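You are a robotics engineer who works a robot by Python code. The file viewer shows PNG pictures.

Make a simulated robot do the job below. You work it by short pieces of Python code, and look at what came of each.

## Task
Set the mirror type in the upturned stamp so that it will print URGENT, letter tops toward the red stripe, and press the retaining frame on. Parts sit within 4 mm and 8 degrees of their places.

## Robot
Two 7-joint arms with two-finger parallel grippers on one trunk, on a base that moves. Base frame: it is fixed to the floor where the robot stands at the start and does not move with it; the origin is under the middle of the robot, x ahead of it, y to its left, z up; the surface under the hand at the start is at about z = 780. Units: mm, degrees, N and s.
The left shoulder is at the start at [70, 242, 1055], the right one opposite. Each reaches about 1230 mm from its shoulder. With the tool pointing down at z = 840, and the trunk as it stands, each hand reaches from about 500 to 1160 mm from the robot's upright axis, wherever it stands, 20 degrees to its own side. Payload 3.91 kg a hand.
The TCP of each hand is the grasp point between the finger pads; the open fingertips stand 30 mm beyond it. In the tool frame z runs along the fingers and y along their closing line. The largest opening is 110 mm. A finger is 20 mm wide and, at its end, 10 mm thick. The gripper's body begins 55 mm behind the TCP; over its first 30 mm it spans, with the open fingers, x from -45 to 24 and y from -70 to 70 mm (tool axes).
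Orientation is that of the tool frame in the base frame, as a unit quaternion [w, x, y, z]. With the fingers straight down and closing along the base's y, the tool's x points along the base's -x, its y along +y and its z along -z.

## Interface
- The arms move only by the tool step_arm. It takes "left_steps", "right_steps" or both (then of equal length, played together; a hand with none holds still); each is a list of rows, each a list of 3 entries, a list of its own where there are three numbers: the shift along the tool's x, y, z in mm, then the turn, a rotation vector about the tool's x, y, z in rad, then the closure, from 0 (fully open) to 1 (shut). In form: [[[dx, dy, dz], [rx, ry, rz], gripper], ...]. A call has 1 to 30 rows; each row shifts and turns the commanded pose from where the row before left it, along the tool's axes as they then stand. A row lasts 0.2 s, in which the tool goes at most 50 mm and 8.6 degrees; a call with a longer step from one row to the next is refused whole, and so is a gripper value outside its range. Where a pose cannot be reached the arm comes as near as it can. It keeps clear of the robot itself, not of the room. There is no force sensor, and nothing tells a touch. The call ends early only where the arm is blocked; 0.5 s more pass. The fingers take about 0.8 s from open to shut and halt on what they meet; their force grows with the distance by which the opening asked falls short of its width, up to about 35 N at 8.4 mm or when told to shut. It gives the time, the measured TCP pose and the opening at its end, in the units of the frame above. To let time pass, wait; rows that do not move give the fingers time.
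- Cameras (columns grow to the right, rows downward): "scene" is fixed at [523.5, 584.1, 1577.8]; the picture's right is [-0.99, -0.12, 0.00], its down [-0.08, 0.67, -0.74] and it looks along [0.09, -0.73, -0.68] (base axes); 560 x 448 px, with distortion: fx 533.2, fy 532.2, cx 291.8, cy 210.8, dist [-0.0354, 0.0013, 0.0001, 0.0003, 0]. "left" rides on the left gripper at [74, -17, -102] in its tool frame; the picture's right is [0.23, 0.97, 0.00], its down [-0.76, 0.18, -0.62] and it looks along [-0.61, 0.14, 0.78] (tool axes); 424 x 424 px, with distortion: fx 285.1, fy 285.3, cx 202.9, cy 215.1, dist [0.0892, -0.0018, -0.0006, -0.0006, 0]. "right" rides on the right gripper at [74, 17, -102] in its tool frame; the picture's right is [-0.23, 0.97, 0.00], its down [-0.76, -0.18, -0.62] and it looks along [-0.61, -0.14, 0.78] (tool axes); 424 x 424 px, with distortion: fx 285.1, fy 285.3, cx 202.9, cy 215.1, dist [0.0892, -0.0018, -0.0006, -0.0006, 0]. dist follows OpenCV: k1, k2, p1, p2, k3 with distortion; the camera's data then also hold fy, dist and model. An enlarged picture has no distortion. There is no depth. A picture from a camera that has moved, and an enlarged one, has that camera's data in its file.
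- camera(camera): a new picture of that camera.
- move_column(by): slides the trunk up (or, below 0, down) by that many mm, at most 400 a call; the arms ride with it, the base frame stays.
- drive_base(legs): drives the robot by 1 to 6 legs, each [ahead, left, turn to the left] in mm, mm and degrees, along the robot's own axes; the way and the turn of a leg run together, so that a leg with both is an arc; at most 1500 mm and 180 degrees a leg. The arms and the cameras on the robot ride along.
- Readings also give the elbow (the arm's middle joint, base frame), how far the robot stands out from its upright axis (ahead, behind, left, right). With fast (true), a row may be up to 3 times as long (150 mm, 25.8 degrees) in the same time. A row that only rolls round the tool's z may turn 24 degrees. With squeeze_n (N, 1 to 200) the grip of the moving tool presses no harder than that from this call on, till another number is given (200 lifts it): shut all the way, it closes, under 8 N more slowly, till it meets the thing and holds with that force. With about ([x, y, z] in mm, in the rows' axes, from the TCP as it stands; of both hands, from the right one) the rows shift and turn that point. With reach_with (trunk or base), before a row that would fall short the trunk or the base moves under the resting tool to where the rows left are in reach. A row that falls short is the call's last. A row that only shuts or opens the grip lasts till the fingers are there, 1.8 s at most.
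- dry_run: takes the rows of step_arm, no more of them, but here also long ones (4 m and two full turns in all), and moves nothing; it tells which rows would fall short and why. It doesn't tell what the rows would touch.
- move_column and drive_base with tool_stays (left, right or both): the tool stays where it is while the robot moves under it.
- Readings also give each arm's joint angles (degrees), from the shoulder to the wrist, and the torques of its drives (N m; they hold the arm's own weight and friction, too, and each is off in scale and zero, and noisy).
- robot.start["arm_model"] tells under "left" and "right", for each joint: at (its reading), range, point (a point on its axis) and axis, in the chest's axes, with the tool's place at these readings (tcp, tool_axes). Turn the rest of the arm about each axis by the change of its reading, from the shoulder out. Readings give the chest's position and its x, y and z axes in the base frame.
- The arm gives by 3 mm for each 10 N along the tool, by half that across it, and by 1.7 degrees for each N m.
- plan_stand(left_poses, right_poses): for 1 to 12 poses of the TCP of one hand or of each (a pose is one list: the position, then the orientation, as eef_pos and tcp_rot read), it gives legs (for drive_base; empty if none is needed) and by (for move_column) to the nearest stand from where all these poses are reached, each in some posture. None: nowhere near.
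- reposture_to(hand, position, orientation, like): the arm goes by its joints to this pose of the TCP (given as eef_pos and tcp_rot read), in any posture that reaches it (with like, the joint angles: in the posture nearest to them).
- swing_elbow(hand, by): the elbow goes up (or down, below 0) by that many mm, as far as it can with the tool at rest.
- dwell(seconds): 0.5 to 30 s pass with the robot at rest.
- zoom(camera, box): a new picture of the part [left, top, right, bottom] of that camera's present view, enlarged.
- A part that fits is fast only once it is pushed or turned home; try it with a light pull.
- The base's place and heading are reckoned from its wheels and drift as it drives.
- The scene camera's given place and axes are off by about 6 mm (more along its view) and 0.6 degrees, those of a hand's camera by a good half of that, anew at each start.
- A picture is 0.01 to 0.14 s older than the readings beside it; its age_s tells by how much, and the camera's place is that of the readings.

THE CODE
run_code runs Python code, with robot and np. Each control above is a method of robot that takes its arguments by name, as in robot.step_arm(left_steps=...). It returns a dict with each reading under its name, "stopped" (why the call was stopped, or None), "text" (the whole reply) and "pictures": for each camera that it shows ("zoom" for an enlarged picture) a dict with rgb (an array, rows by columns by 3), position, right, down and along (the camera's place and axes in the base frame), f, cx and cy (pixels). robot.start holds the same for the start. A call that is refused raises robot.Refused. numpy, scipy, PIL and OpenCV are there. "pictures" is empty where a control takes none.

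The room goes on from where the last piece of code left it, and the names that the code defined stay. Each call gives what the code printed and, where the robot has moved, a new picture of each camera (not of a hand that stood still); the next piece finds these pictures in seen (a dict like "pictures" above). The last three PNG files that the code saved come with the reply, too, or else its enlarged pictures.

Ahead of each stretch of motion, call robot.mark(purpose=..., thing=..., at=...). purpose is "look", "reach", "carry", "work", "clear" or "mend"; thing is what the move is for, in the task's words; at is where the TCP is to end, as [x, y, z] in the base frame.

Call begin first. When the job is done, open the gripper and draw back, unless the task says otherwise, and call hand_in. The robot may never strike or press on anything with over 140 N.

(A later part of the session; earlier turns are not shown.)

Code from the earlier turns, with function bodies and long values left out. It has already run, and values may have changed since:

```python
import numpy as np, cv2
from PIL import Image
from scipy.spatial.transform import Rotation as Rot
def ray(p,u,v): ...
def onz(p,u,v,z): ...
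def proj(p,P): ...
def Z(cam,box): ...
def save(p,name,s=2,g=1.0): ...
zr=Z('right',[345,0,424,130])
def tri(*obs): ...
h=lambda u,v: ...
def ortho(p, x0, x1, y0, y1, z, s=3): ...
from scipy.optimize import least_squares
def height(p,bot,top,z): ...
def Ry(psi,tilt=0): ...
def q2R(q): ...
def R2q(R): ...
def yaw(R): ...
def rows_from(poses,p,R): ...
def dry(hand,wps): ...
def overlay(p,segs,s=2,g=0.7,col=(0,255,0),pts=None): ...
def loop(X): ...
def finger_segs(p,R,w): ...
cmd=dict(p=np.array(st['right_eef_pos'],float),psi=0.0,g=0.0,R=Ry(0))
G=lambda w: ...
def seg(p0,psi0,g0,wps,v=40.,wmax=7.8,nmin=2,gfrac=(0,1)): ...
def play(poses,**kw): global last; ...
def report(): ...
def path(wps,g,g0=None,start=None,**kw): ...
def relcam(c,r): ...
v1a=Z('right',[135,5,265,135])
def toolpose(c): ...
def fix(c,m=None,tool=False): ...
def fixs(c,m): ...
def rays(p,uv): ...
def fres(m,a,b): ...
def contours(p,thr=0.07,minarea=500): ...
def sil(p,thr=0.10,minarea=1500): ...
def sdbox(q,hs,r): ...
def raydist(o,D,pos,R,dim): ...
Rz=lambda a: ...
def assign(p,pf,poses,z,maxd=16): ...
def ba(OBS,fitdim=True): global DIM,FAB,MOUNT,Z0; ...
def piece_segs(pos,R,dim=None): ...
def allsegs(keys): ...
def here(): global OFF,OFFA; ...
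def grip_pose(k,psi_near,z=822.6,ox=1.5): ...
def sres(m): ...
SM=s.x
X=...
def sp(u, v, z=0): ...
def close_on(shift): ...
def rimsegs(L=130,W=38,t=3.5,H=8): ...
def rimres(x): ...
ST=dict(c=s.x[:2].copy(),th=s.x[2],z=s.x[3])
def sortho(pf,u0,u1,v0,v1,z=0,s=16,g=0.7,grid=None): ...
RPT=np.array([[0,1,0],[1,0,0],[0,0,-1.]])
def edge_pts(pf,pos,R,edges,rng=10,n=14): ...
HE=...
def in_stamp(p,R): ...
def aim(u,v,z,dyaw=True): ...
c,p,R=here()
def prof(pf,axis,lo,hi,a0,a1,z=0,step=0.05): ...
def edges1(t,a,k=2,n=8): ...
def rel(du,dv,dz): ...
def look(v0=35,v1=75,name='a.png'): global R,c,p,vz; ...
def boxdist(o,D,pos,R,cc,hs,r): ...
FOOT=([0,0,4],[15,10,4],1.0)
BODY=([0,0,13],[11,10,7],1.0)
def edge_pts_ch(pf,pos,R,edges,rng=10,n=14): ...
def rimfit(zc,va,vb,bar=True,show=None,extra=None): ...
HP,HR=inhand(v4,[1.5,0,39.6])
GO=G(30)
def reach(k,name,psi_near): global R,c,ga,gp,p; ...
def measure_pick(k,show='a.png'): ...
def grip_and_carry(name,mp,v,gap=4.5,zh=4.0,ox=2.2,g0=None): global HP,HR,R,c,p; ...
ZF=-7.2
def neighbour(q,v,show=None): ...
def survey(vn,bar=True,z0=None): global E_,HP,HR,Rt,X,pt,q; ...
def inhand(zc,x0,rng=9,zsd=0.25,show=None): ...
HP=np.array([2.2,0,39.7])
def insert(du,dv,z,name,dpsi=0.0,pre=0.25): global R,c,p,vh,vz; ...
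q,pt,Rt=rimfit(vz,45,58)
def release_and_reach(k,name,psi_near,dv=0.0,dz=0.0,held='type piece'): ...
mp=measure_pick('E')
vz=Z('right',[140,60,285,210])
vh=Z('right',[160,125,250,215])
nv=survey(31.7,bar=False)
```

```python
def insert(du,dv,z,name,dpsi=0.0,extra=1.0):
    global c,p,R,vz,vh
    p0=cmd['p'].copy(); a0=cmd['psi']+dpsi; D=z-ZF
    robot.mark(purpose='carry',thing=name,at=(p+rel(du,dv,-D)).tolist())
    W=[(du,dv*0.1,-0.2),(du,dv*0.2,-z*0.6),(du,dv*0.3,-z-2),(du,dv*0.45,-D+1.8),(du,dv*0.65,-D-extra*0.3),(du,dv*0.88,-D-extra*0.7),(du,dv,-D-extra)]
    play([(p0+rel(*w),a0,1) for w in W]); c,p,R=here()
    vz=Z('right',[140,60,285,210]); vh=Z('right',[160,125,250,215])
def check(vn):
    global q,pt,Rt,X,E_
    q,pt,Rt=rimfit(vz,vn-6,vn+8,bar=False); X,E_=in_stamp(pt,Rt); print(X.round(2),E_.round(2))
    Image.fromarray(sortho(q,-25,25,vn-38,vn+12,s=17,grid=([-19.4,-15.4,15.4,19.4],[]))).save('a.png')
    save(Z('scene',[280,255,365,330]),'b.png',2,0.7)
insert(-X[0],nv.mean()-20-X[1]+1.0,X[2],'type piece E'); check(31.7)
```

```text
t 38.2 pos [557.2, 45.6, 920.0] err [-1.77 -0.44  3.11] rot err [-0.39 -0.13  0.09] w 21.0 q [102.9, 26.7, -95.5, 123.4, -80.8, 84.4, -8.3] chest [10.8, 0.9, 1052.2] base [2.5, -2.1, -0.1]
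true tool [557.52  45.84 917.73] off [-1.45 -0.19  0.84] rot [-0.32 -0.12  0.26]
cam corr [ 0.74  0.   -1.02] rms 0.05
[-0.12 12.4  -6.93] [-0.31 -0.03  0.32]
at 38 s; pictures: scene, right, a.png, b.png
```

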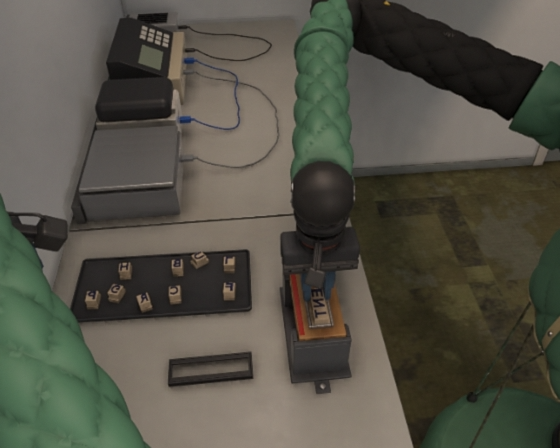

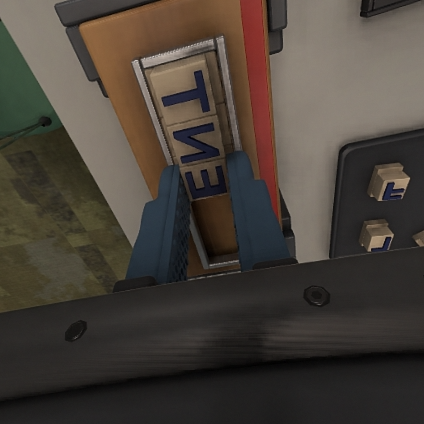

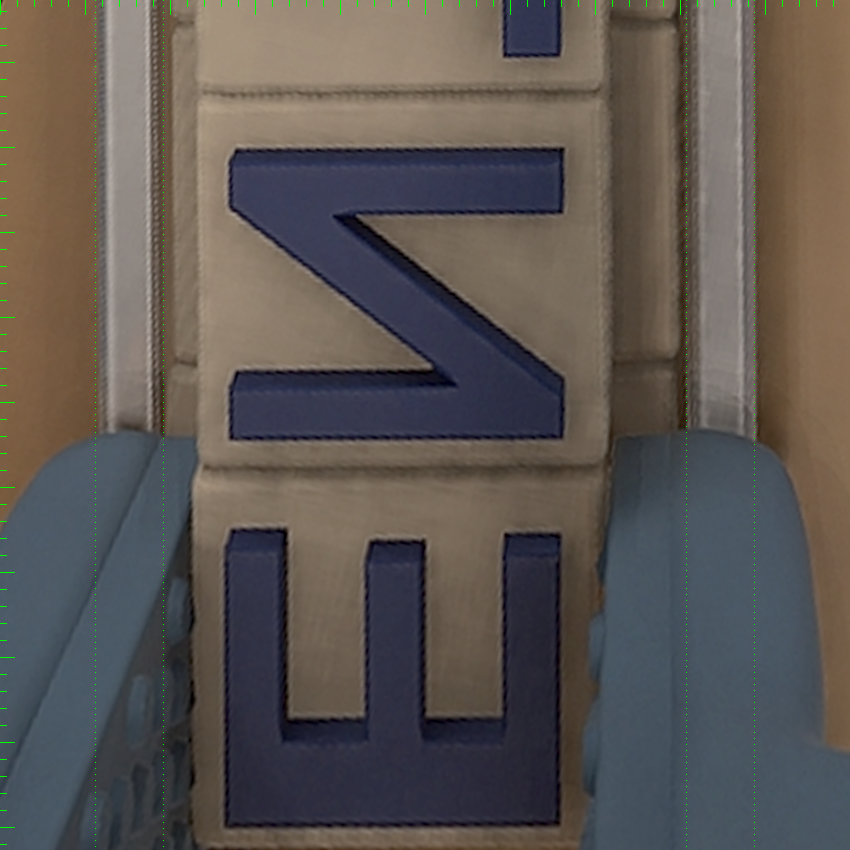

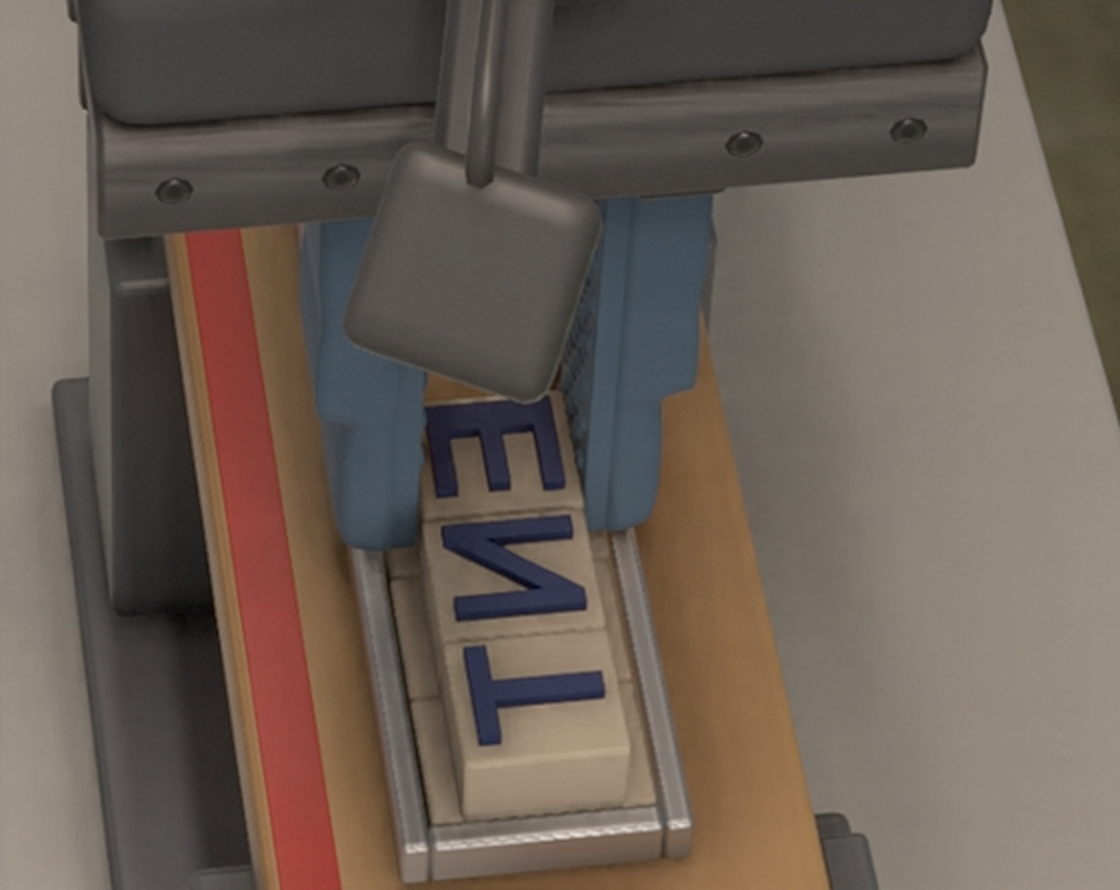

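```python
OFFT=np.array([-0.8,1.0,0.7])
release_and_reach('G','type piece G',-20,held='type piece E')
mp=measure_pick('G')
save(Z('scene',[280,255,365,330]),'b.png',2,0.7)
```

```text
t 39.8 pos [559.0, 47.5, 949.1] err [0.03 1.46 2.21] rot err [-0.02  0.16  0.18] w 30.3 q [104.3, 26.9, -93.4, 122.6, -78.1, 85.7, -9.1] chest [10.6, 1.3, 1052.2] base [2.5, -2.1, -0.1]
t 43.2 pos [931.4, 14.9, 824.3] err [-0.74  0.72  2.2 ] rot err [-0.11  0.01  0.16] w 30.3 q [91.2, 17.3, -95.6, 71.5, -87.7, 85.2, -119.5] chest [13.3, 1.2, 1054.9] base [2.5, -2.1, -0.1]
true tool [931.58  15.55 823.06] off [-0.57  1.37  0.96] rot [-0.12  0.15  0.14]
pred [ 1.9  -0.3  39.87  0.  ] fit [ 2.17 -0.44 40.56  0.37] med 0.022660477631394116 219
at 43 s; pictures: scene, right, a.png, b.png
```

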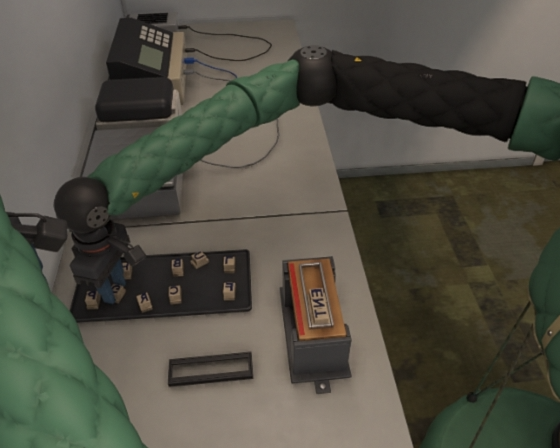

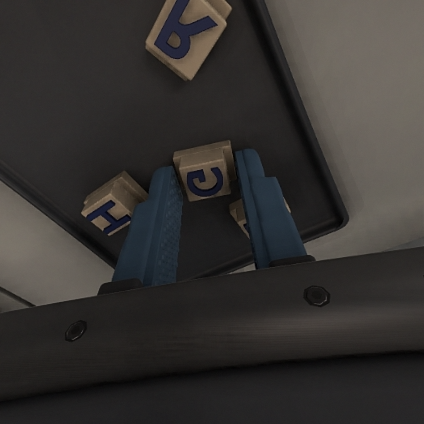

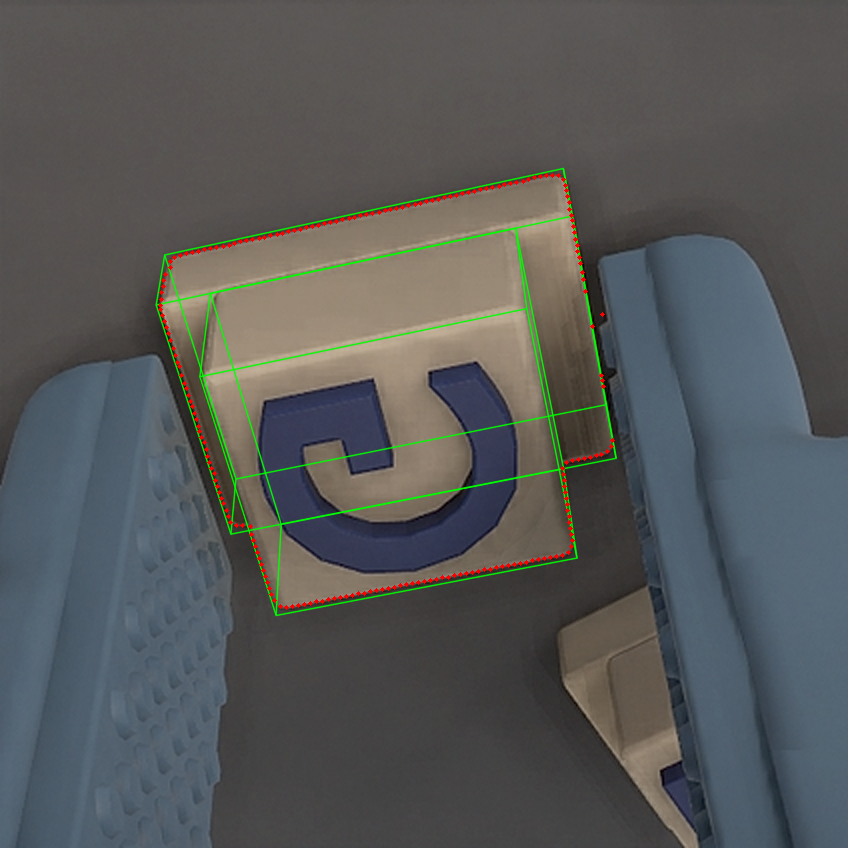

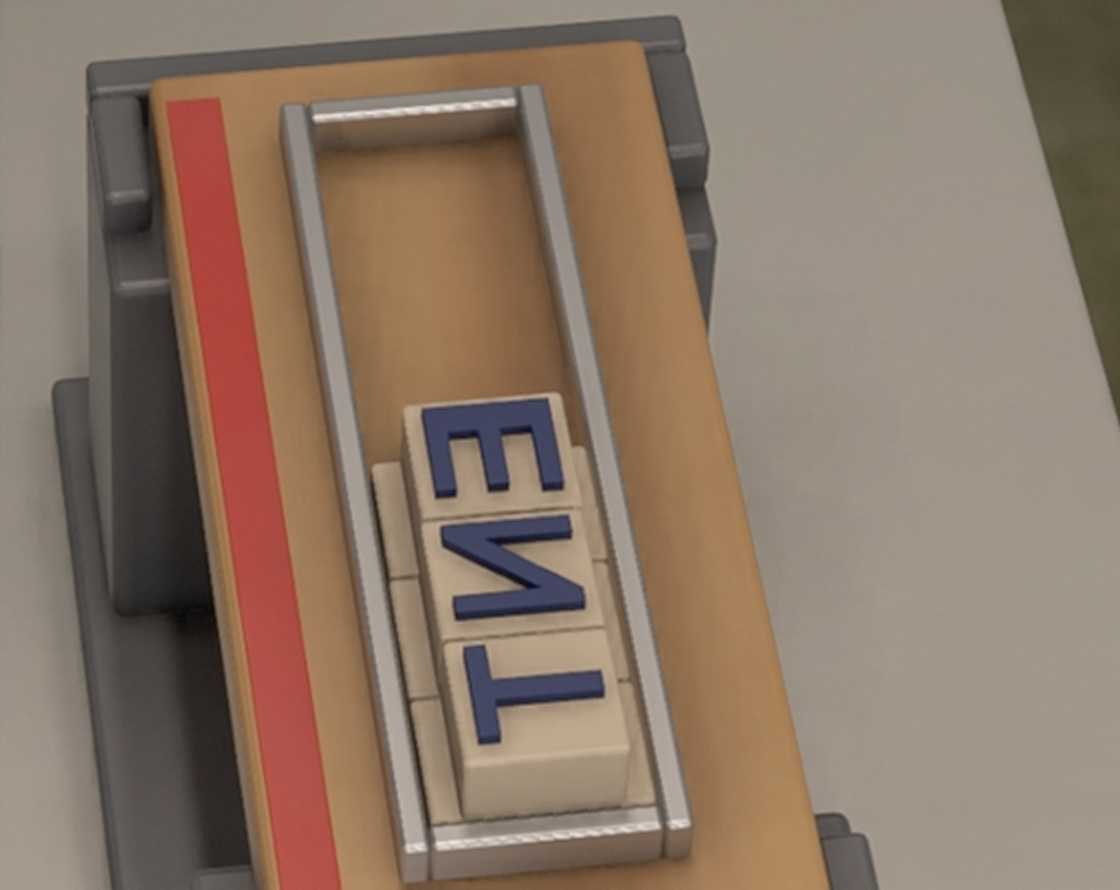

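```python
OFFS=np.array([-0.9,0.4,-1.1])
grip_and_carry('type piece G',mp,-7.8,gap=4.8)
vz=Z('right',[140,60,285,210]); vh=Z('right',[160,125,250,215])
nv=survey(12.2,bar=False)
```

```text
t 44.6 pos [930.7, 14.1, 824.0] err [-1.43  0.37  1.9 ] rot err [ 0.11 -0.12  0.16] w 20.8 q [91.2, 17.5, -95.5, 71.8, -87.8, 84.8, -119.4] chest [13.2, 1.1, 1054.9] base [2.5, -2.1, -0.1]
t 48.6 pos [563.2, 22.8, 930.5] err [-1.97  1.12  1.06] rot err [-0.25  0.05  0.09] w 20.8 q [103.5, 29.7, -94.8, 124.1, -79.6, 85.2, -10.4] chest [11.0, 1.6, 1051.1] base [2.5, -2.1, -0.1]
true tool [563.75  23.34 930.03] off [-1.42  1.65  0.59] rot [-0.1   0.07  0.09]
in hand [ 1.450e+00  4.000e-02  4.052e+01 -5.000e-02  1.000e-02  2.700e-01] rms 0.05
cam corr [ 0.08 -0.   -1.23] rms 0.05
piece [ -0.15 -12.07   4.49] angles [-0.06  0.05 -0.18] neighbour v [13.71 13.85] gap [5.77 5.92]
at 49 s; pictures: scene, right, a.png, b.png
```

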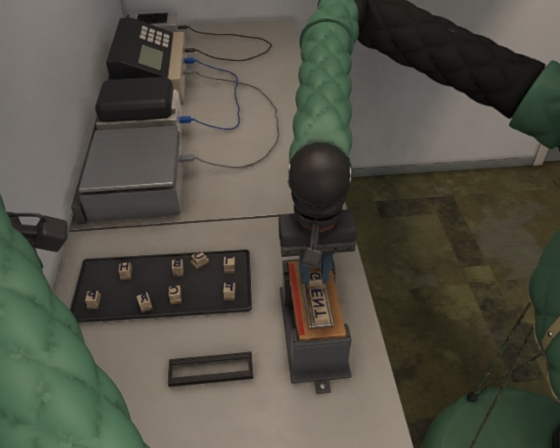

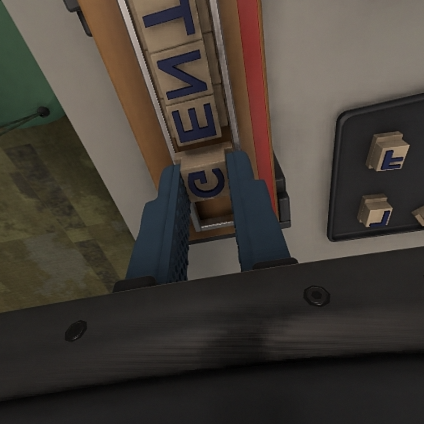

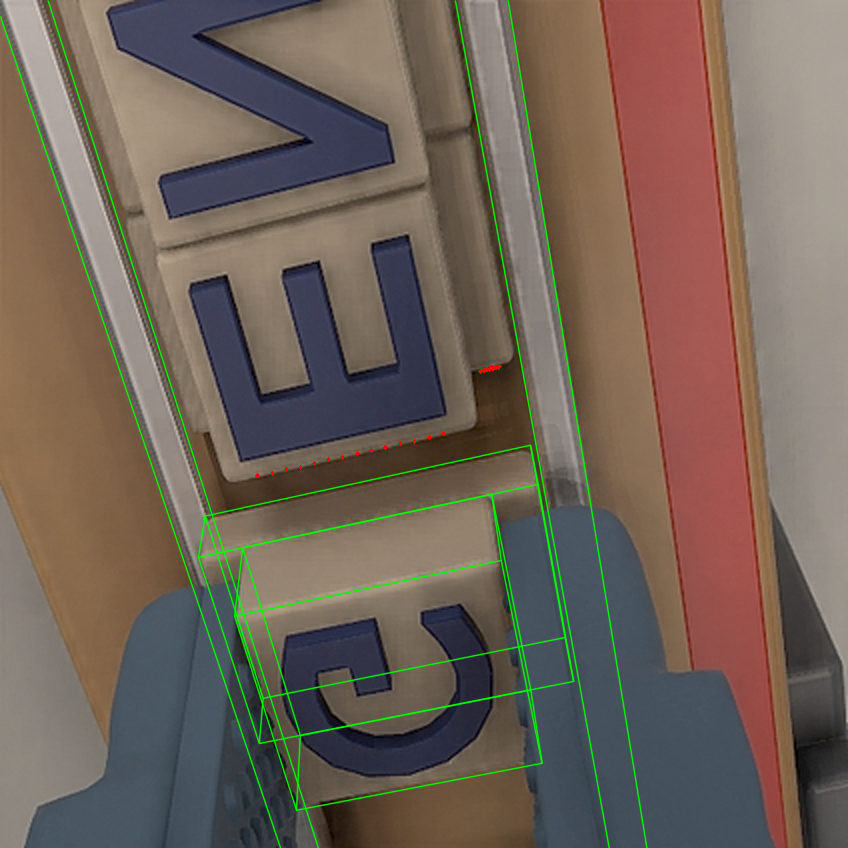

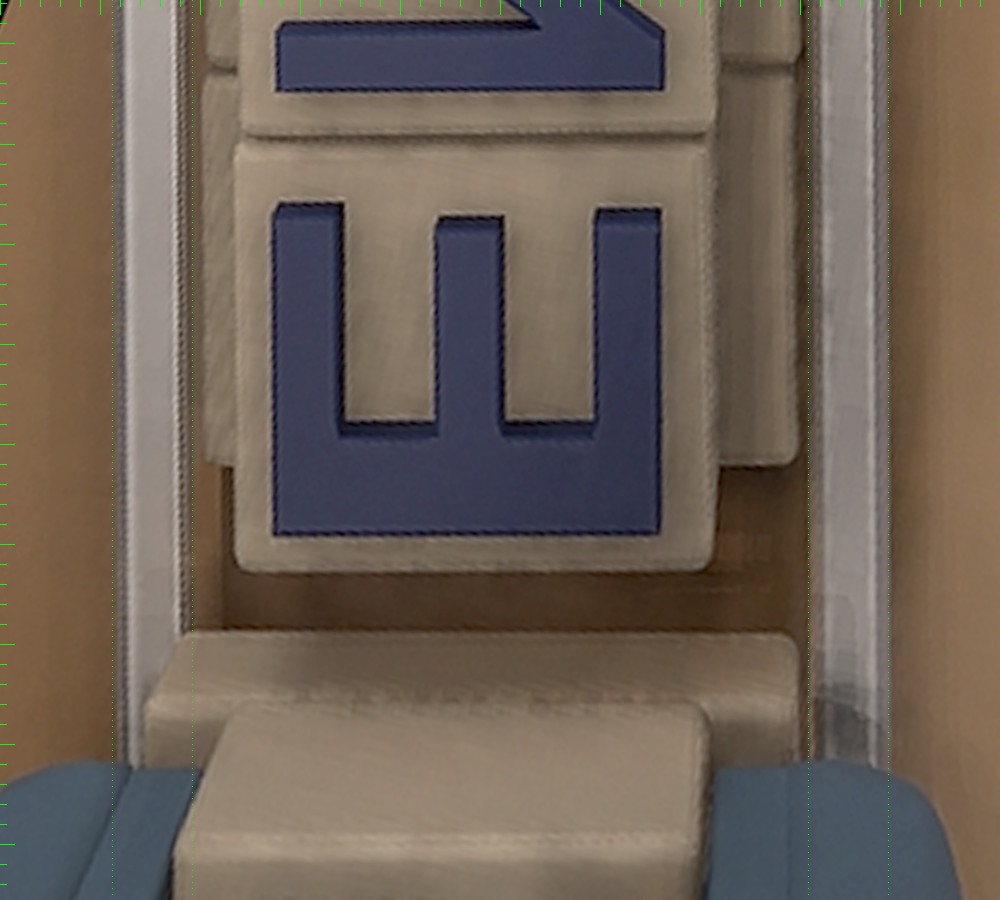

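```python
insert(-X[0],nv.mean()-20-X[1]+1.0,X[2],'type piece G'); check(12.2)
```

```text
t 50.2 pos [562.1, 27.5, 917.4] err [-1.57 -0.87  0.65] rot err [-0.34  0.12  0.09] w 20.8 q [102.6, 28.9, -95.3, 124.0, -80.8, 84.8, -9.8] chest [10.9, 1.4, 1051.1] base [2.5, -2.1, -0.1]
true tool [561.48  28.74 918.08] off [-2.19  0.37  1.33] rot [-0.21  0.25  0.12]
cam corr [ 1.43 -0.   -1.84] rms 0.04
[ 0.15 -6.33 -8.07] [-0.13  0.25 -0.14]
at 50 s; pictures: scene, right, a.png, b.png
```

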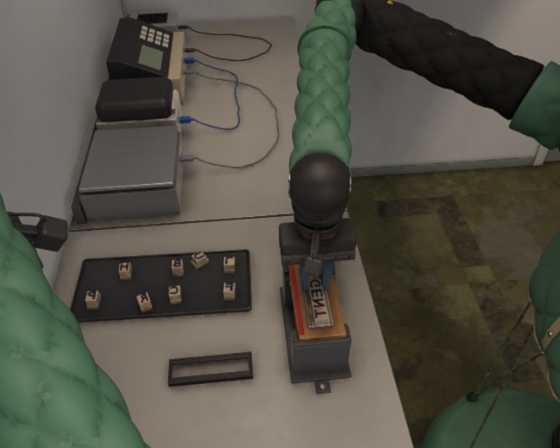

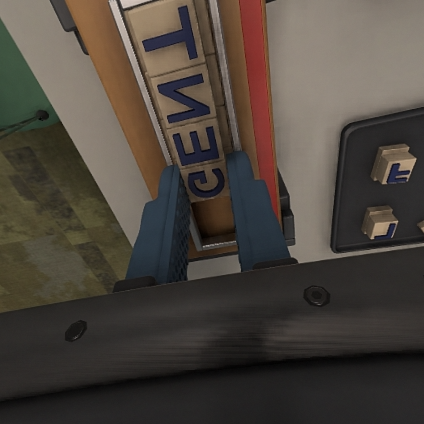

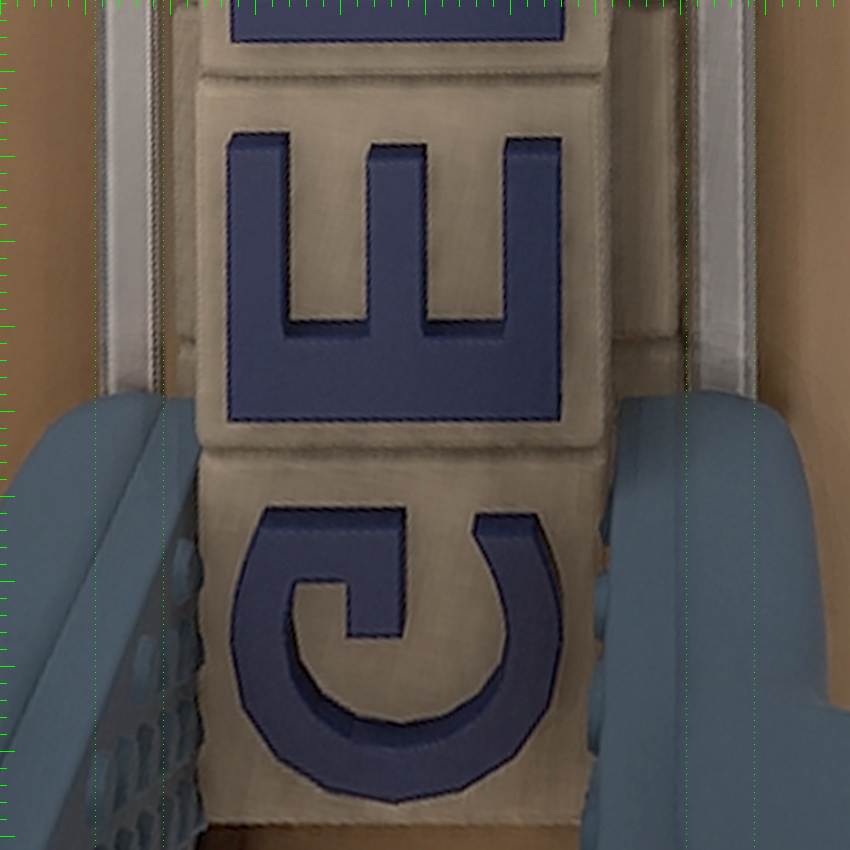

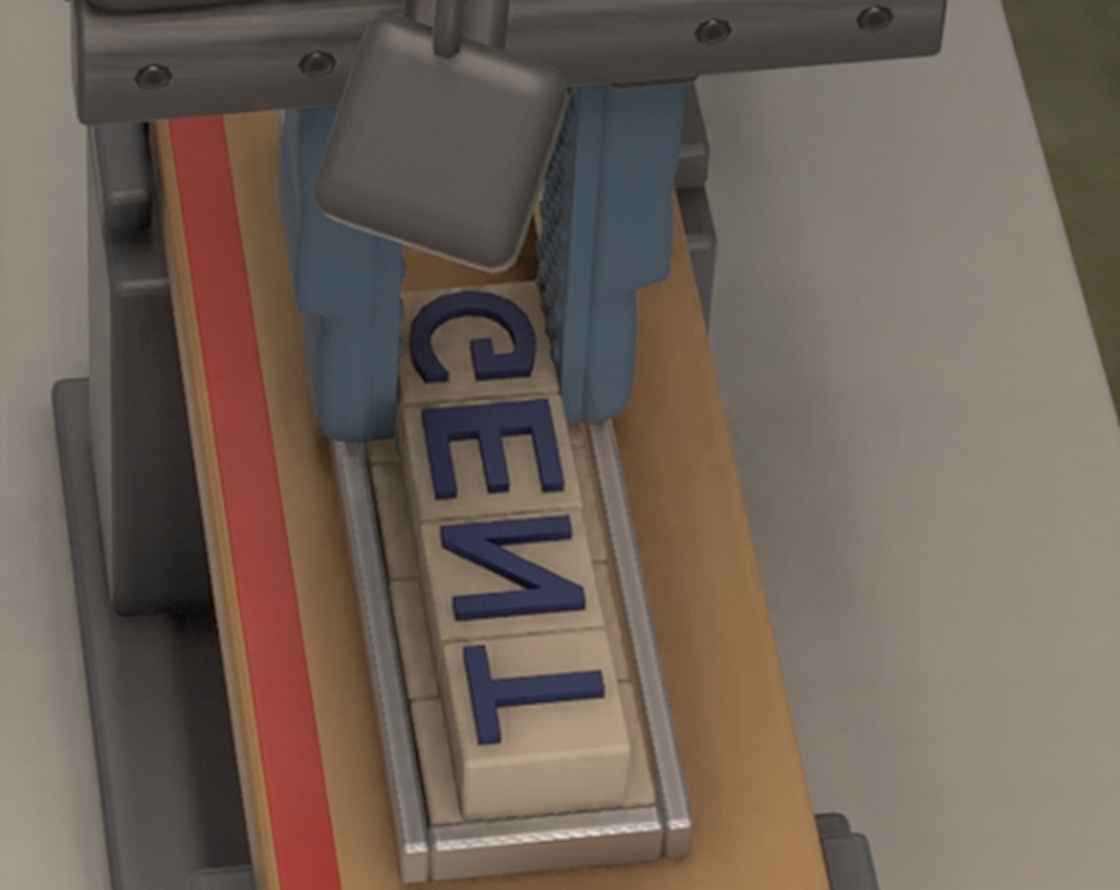

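```python
zt=Z('scene',[215,285,265,325]); save(zt,'a.png',2,0.55)
pf=fixs(zt,SM)
def tray_top_probe(z):
    return sortho
# the rim's centre line seen from the start view and the first stop, at trial heights
for z in (786,789,792):
    A=[onz(fix(zr),*h(*q_),z) for q_ in ((305,5),(436,845))]; B=[onz(fix(v1a),*h(*q_),z) for q_ in ((800,5),(690,845))]
    d=A[1]-A[0]; n=np.array([-d[1],d[0],0])/np.linalg.norm(d); print(z,[round(float((b-A[0])@n),1) for b in B])
```

```text
786 [-0.0, 0.6]
789 [1.5, 2.1]
792 [2.9, 3.6]
at 50 s; pictures: a.png
```

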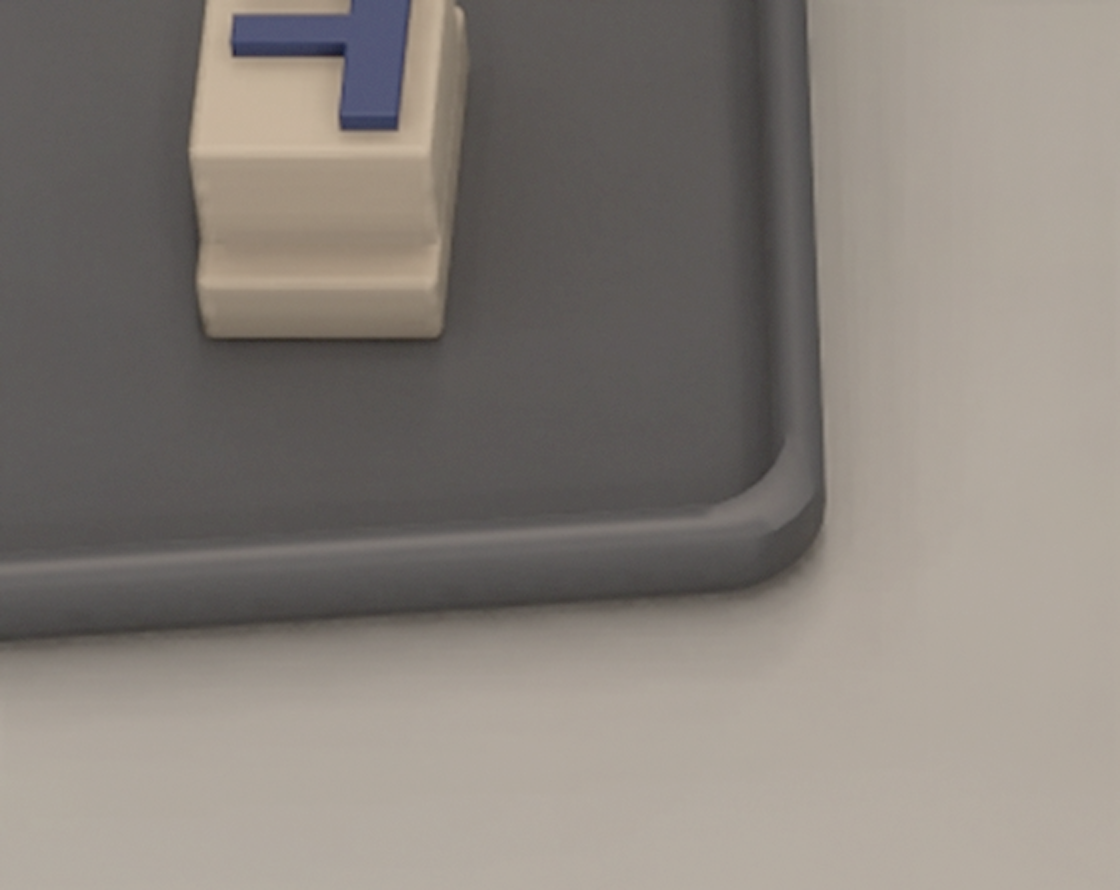

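```python
ZF=-7.8
release_and_reach('R','type piece R',-140,held='type piece G')
mp=measure_pick('R')
save(Z('scene',[280,255,365,330]),'b.png',2,0.7)
```

```text
t 52.1 pos [561.7, 29.0, 947.2] err [-1.97  0.63  0.45] rot err [-0.27  0.21  0.02] w 30.2 q [104.1, 28.8, -93.4, 123.4, -78.2, 86.4, -10.1] chest [11.0, 1.7, 1051.0] base [2.5, -2.1, -0.1]
t 56.0 pos [870.0, 27.0, 823.2] err [-0.67  0.72  1.1 ] rot err [-0.14  0.08 -0.07] w 30.2 q [95.9, 19.6, -102.5, 82.2, -83.5, 80.1, 28.0] chest [13.1, 2.0, 1056.2] base [2.5, -2.1, -0.1]
true tool [869.45  27.99 822.14] off [-1.21  1.71  0.04] rot [-0.16  0.05 -0.03]
pred [ 1.84  0.75 38.94  0.  ] fit [1.590e+00 2.000e-01 3.866e+01 2.000e-02] med 0.0166822137704703 176
at 56 s; pictures: scene, right, a.png, b.png
```

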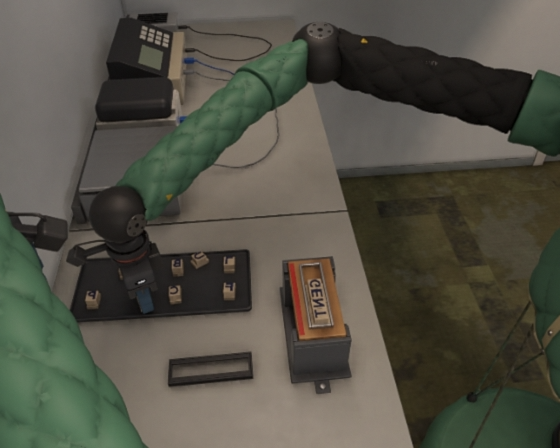

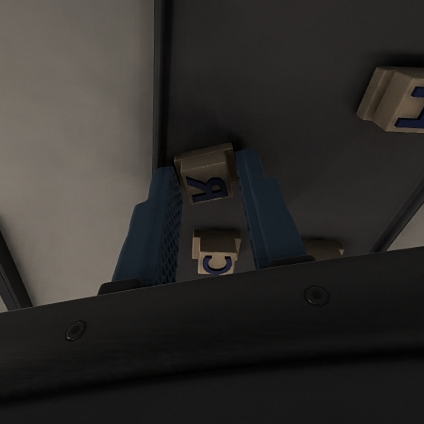

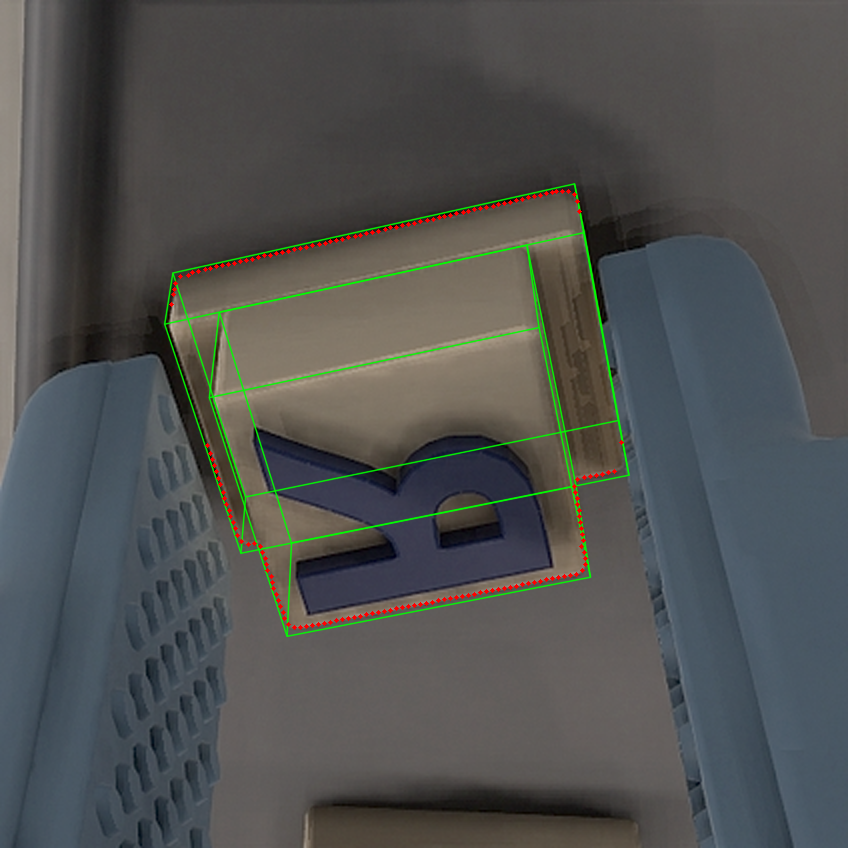

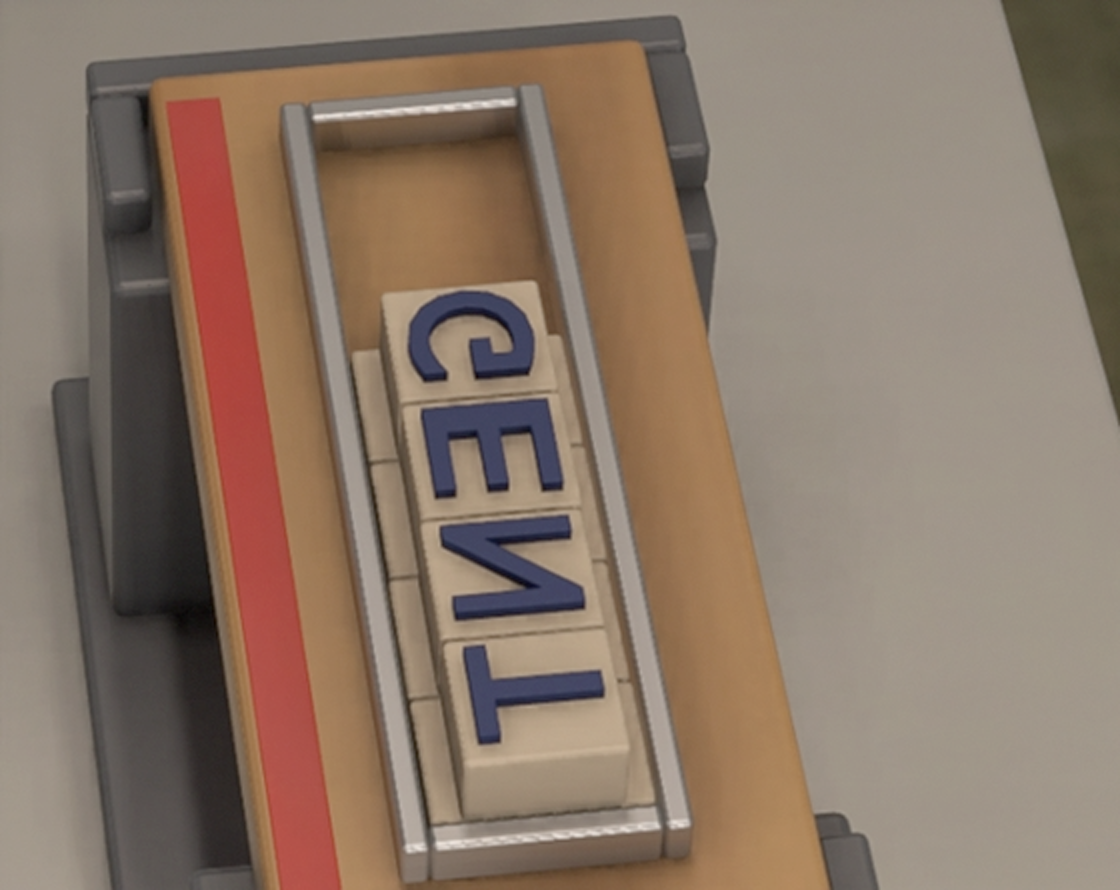

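```python
def grip_and_carry(name,mp,v,gap=4.5,zh=4.0,ox=2.2,dz=0.0):
    global c,p,R,HP,HR
    Rt=cmd['R']; sh=Rt[:,0]*(mp[0]-ox)+Rt[:,1]*mp[1]+[0,0,dz]
    robot.mark(purpose='reach',thing=name,at=(cmd['p']+sh+OFF).tolist())
    w=close_on(sh); assert 19<w<23
    HP=np.array([ox,0,mp[2]+dz]); HR=RPT; a1=ST['th']-90
    tg=sp(0,v-gap,zh)-Ry(a1)@HP; t=tg-OFFS; p0=cmd['p'].copy(); a0=cmd['psi']
    robot.mark(purpose='carry',thing=name,at=tg.tolist())
    d=(t-p0)*[1,1,0]; n=d/np.linalg.norm(d)
    P=path([(p0+[0,0,32],a0),(p0+d*0.18+[0,0,100],a0+(a1-a0)*0.25),(t-n*65+[0,0,42],a0+(a1-a0)*0.88),(t+[0,0,24],a1)],1.0,v=42)
    P+=[(t+[0,0,z_],a1,1.0) for z_ in (14,6,1.5,0)]
    play(P); c,p,R=here()
OFFS=np.array([-1.0,0.2,-0.9])
grip_and_carry('type piece R',mp,-27.5,gap=4.8,dz=1.1)
vz=Z('right',[140,60,285,210]); vh=Z('right',[160,125,250,215])
nv=survey(-7.3,bar=False)
```

```text
t 57.6 pos [869.7, 26.4, 823.1] err [-0.57  0.63 -0.1 ] rot err [-0.25  0.04 -0.07] w 20.8 q [96.0, 19.6, -102.6, 82.2, -83.5, 80.3, 28.0] chest [13.2, 2.1, 1056.2] base [2.5, -2.1, -0.1]
t 61.7 pos [566.9, 2.7, 929.0] err [-3.09 -0.06  0.56] rot err [-0.25  0.05 -0.23] w 20.8 q [102.6, 32.0, -94.7, 124.9, -80.6, 85.7, -11.6] chest [11.0, 3.0, 1055.6] base [2.5, -2.1, -0.1]
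true tool [566.54   2.46 928.24] off [-3.46 -0.3  -0.21] rot [-0.25  0.11 -0.18]
in hand [ 1.500e+00 -3.000e-02  3.971e+01  0.000e+00  7.000e-02  2.000e-02] rms 0.06
cam corr [ 1.56 -0.   -2.2 ] rms 0.04
piece [ -1.09 -33.05   2.54] angles [-0.16  0.17 -0.2 ] neighbour v [-7.07 -7.15] gap [5.98 5.9 ]
at 62 s; pictures: scene, right, a.png, b.png
```

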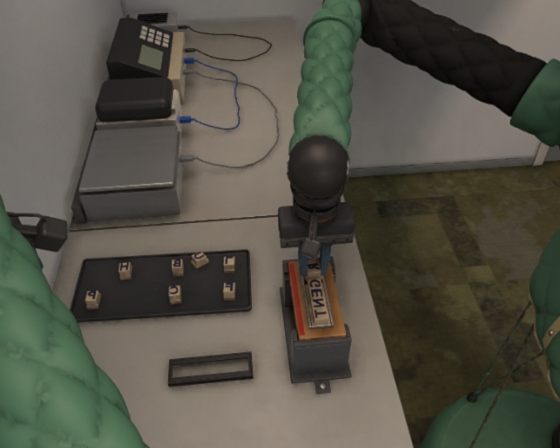

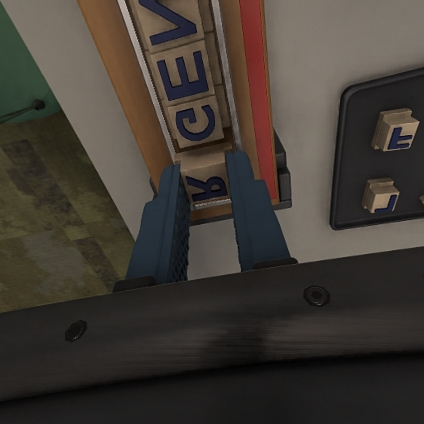

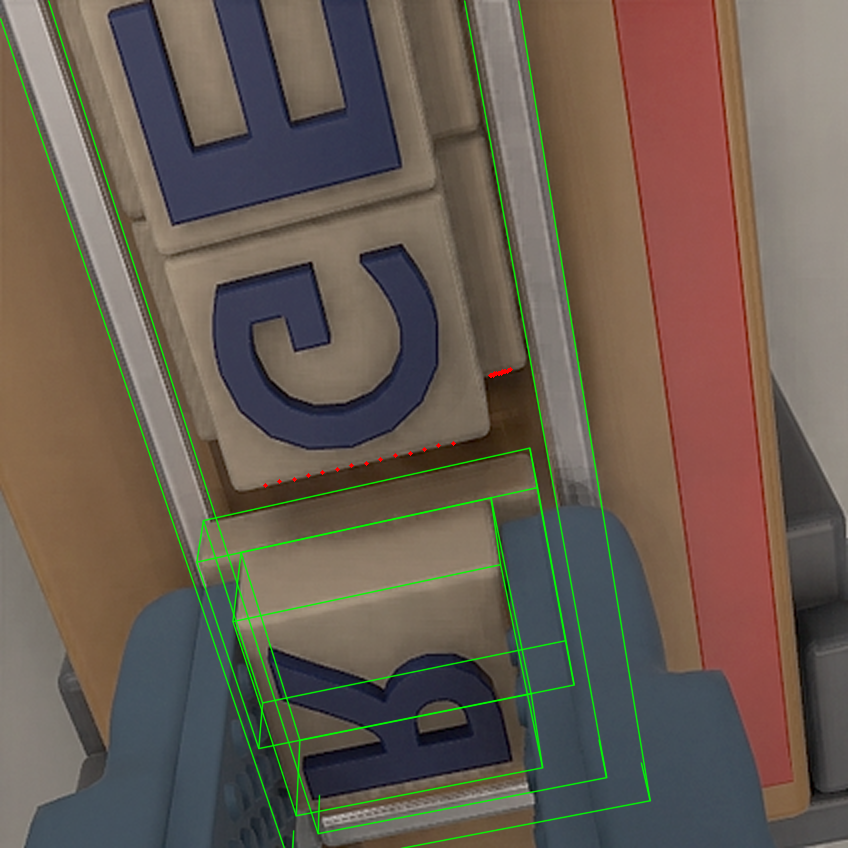

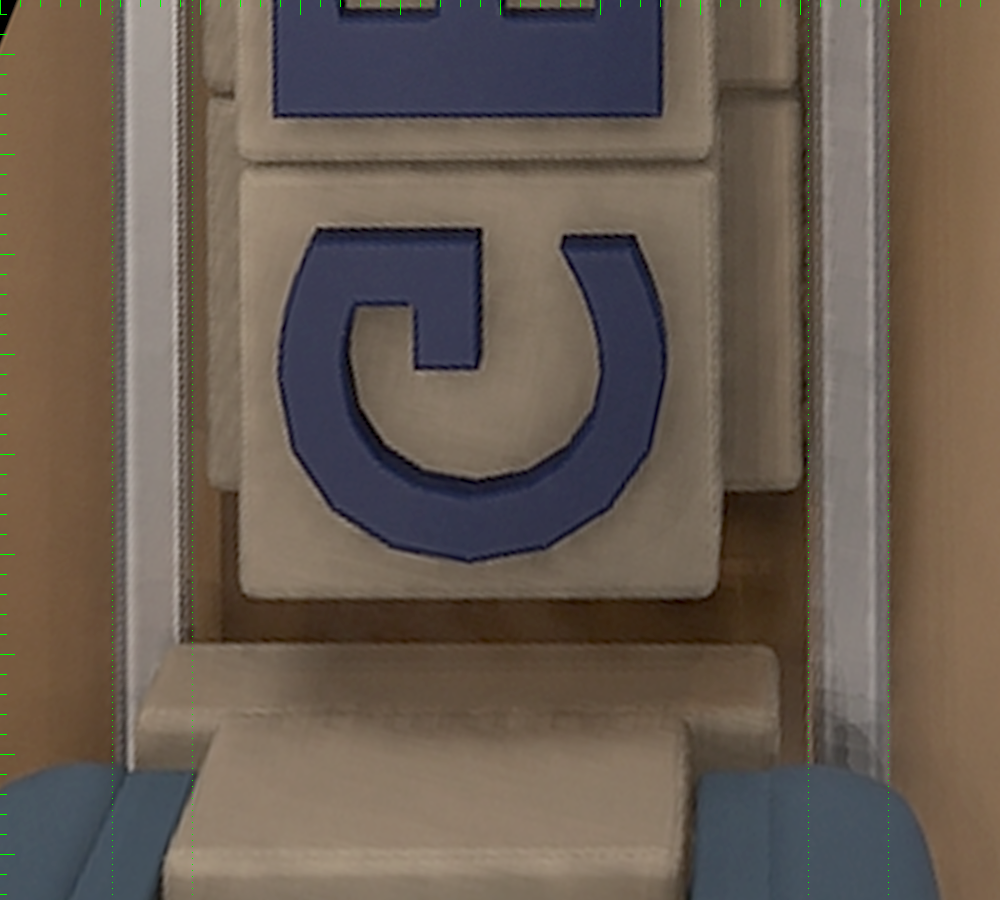

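```python
insert(-X[0],nv.mean()-20-X[1]+1.0,X[2],'type piece R',dpsi=0.1,extra=0.7); check(-7.3)
```

```text
t 63.4 pos [566.6, 8.3, 918.1] err [-2.78 -1.46  0.69] rot err [-0.41  0.03 -0.33] w 20.8 q [102.2, 31.1, -95.7, 124.7, -81.5, 84.9, -11.1] chest [10.8, 1.1, 1055.5] base [2.5, -2.1, -0.1]
true tool [568.05   9.17 916.31] off [-1.33 -0.59 -1.1 ] rot [-0.31  0.06 -0.24]
cam corr [-0.49  0.   -0.83] rms 0.03
[ -0.03 -26.94  -8.02] [-0.21  0.14 -0.17]
at 63 s; pictures: scene, right, a.png, b.png
```

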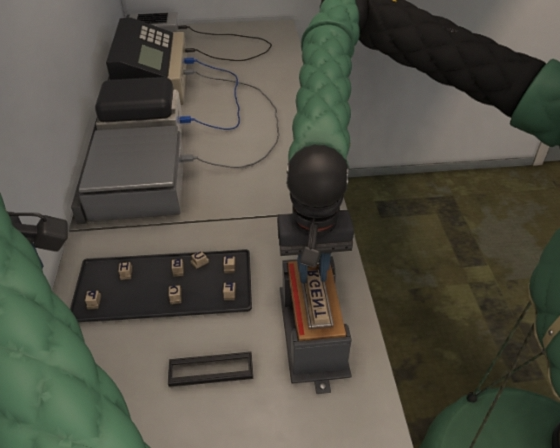

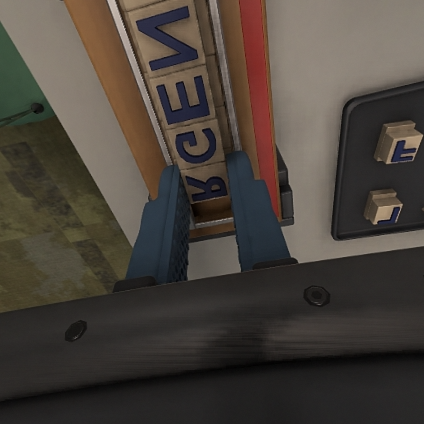

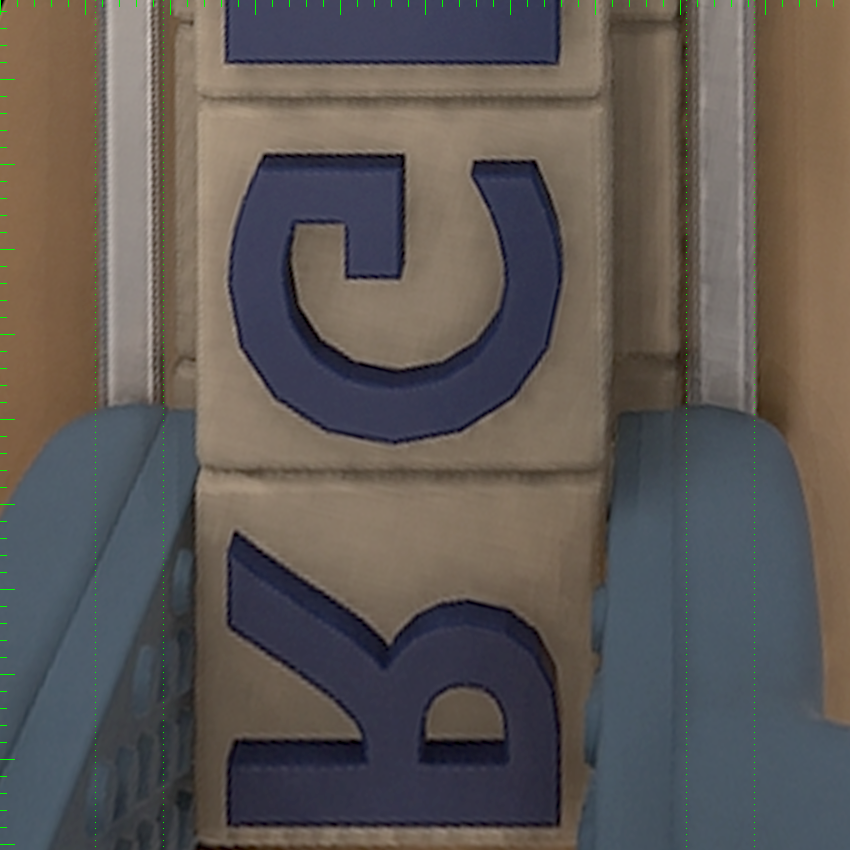

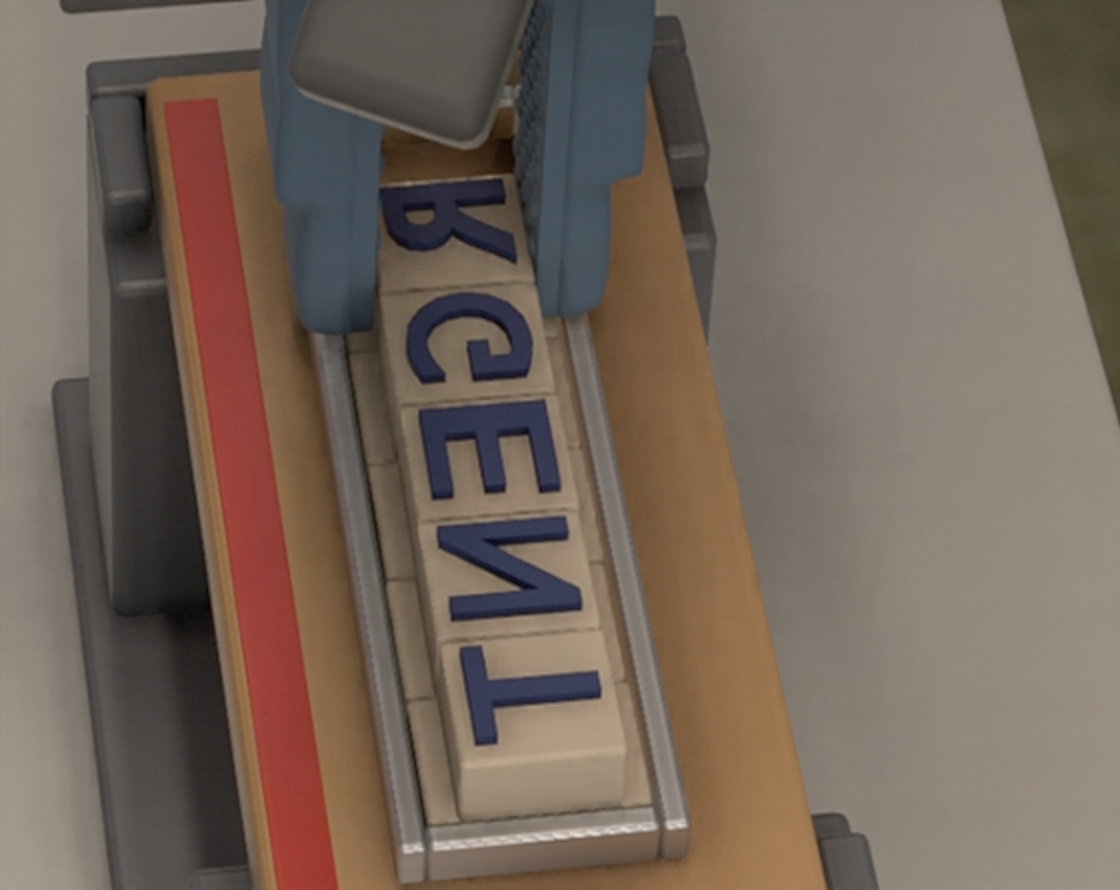

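```python
OFFT=np.array([-0.8,0.8,0.2])
release_and_reach('U','type piece U',-220,held='type piece R')
mp=measure_pick('U')
s7=Z('scene',[280,255,365,330]); save(s7,'b.png',2,0.7)
s8=Z('scene',[290,255,340,295]); Image.fromarray(sortho(fixs(s8,SM),-25,25,-72,-22,s=18,grid=([-19.4,19.4],[-61.7,-38.3]))).save('c.png')
```

```text
t 65.0 pos [569.0, 10.8, 948.9] err [-0.38  1.04  1.49] rot err [-0.43  0.19 -0.33] w 30.0 q [103.8, 31.1, -93.7, 124.0, -78.7, 86.6, -11.5] chest [10.9, 1.4, 1055.5] base [2.5, -2.1, -0.1]
t 70.7 pos [794.7, -86.9, 824.4] err [-3.52 -0.63  1.8 ] rot err [-0.19 -0.17 -0.14] w 30.0 q [102.1, 32.8, -109.6, 99.2, -82.5, 75.5, 108.9] chest [11.1, 2.4, 1053.4] base [2.5, -2.1, -0.1]
true tool [795.46 -86.61 823.31] off [-2.76 -0.35  0.71] rot [-0.15 -0.17  0.03]
pred [ 2.22 -2.19 40.12  0.  ] fit [ 2.7  -0.95 40.69 -0.64] med 0.02638721693213242 218
at 71 s; pictures: scene, right, a.png, b.png, c.png
```

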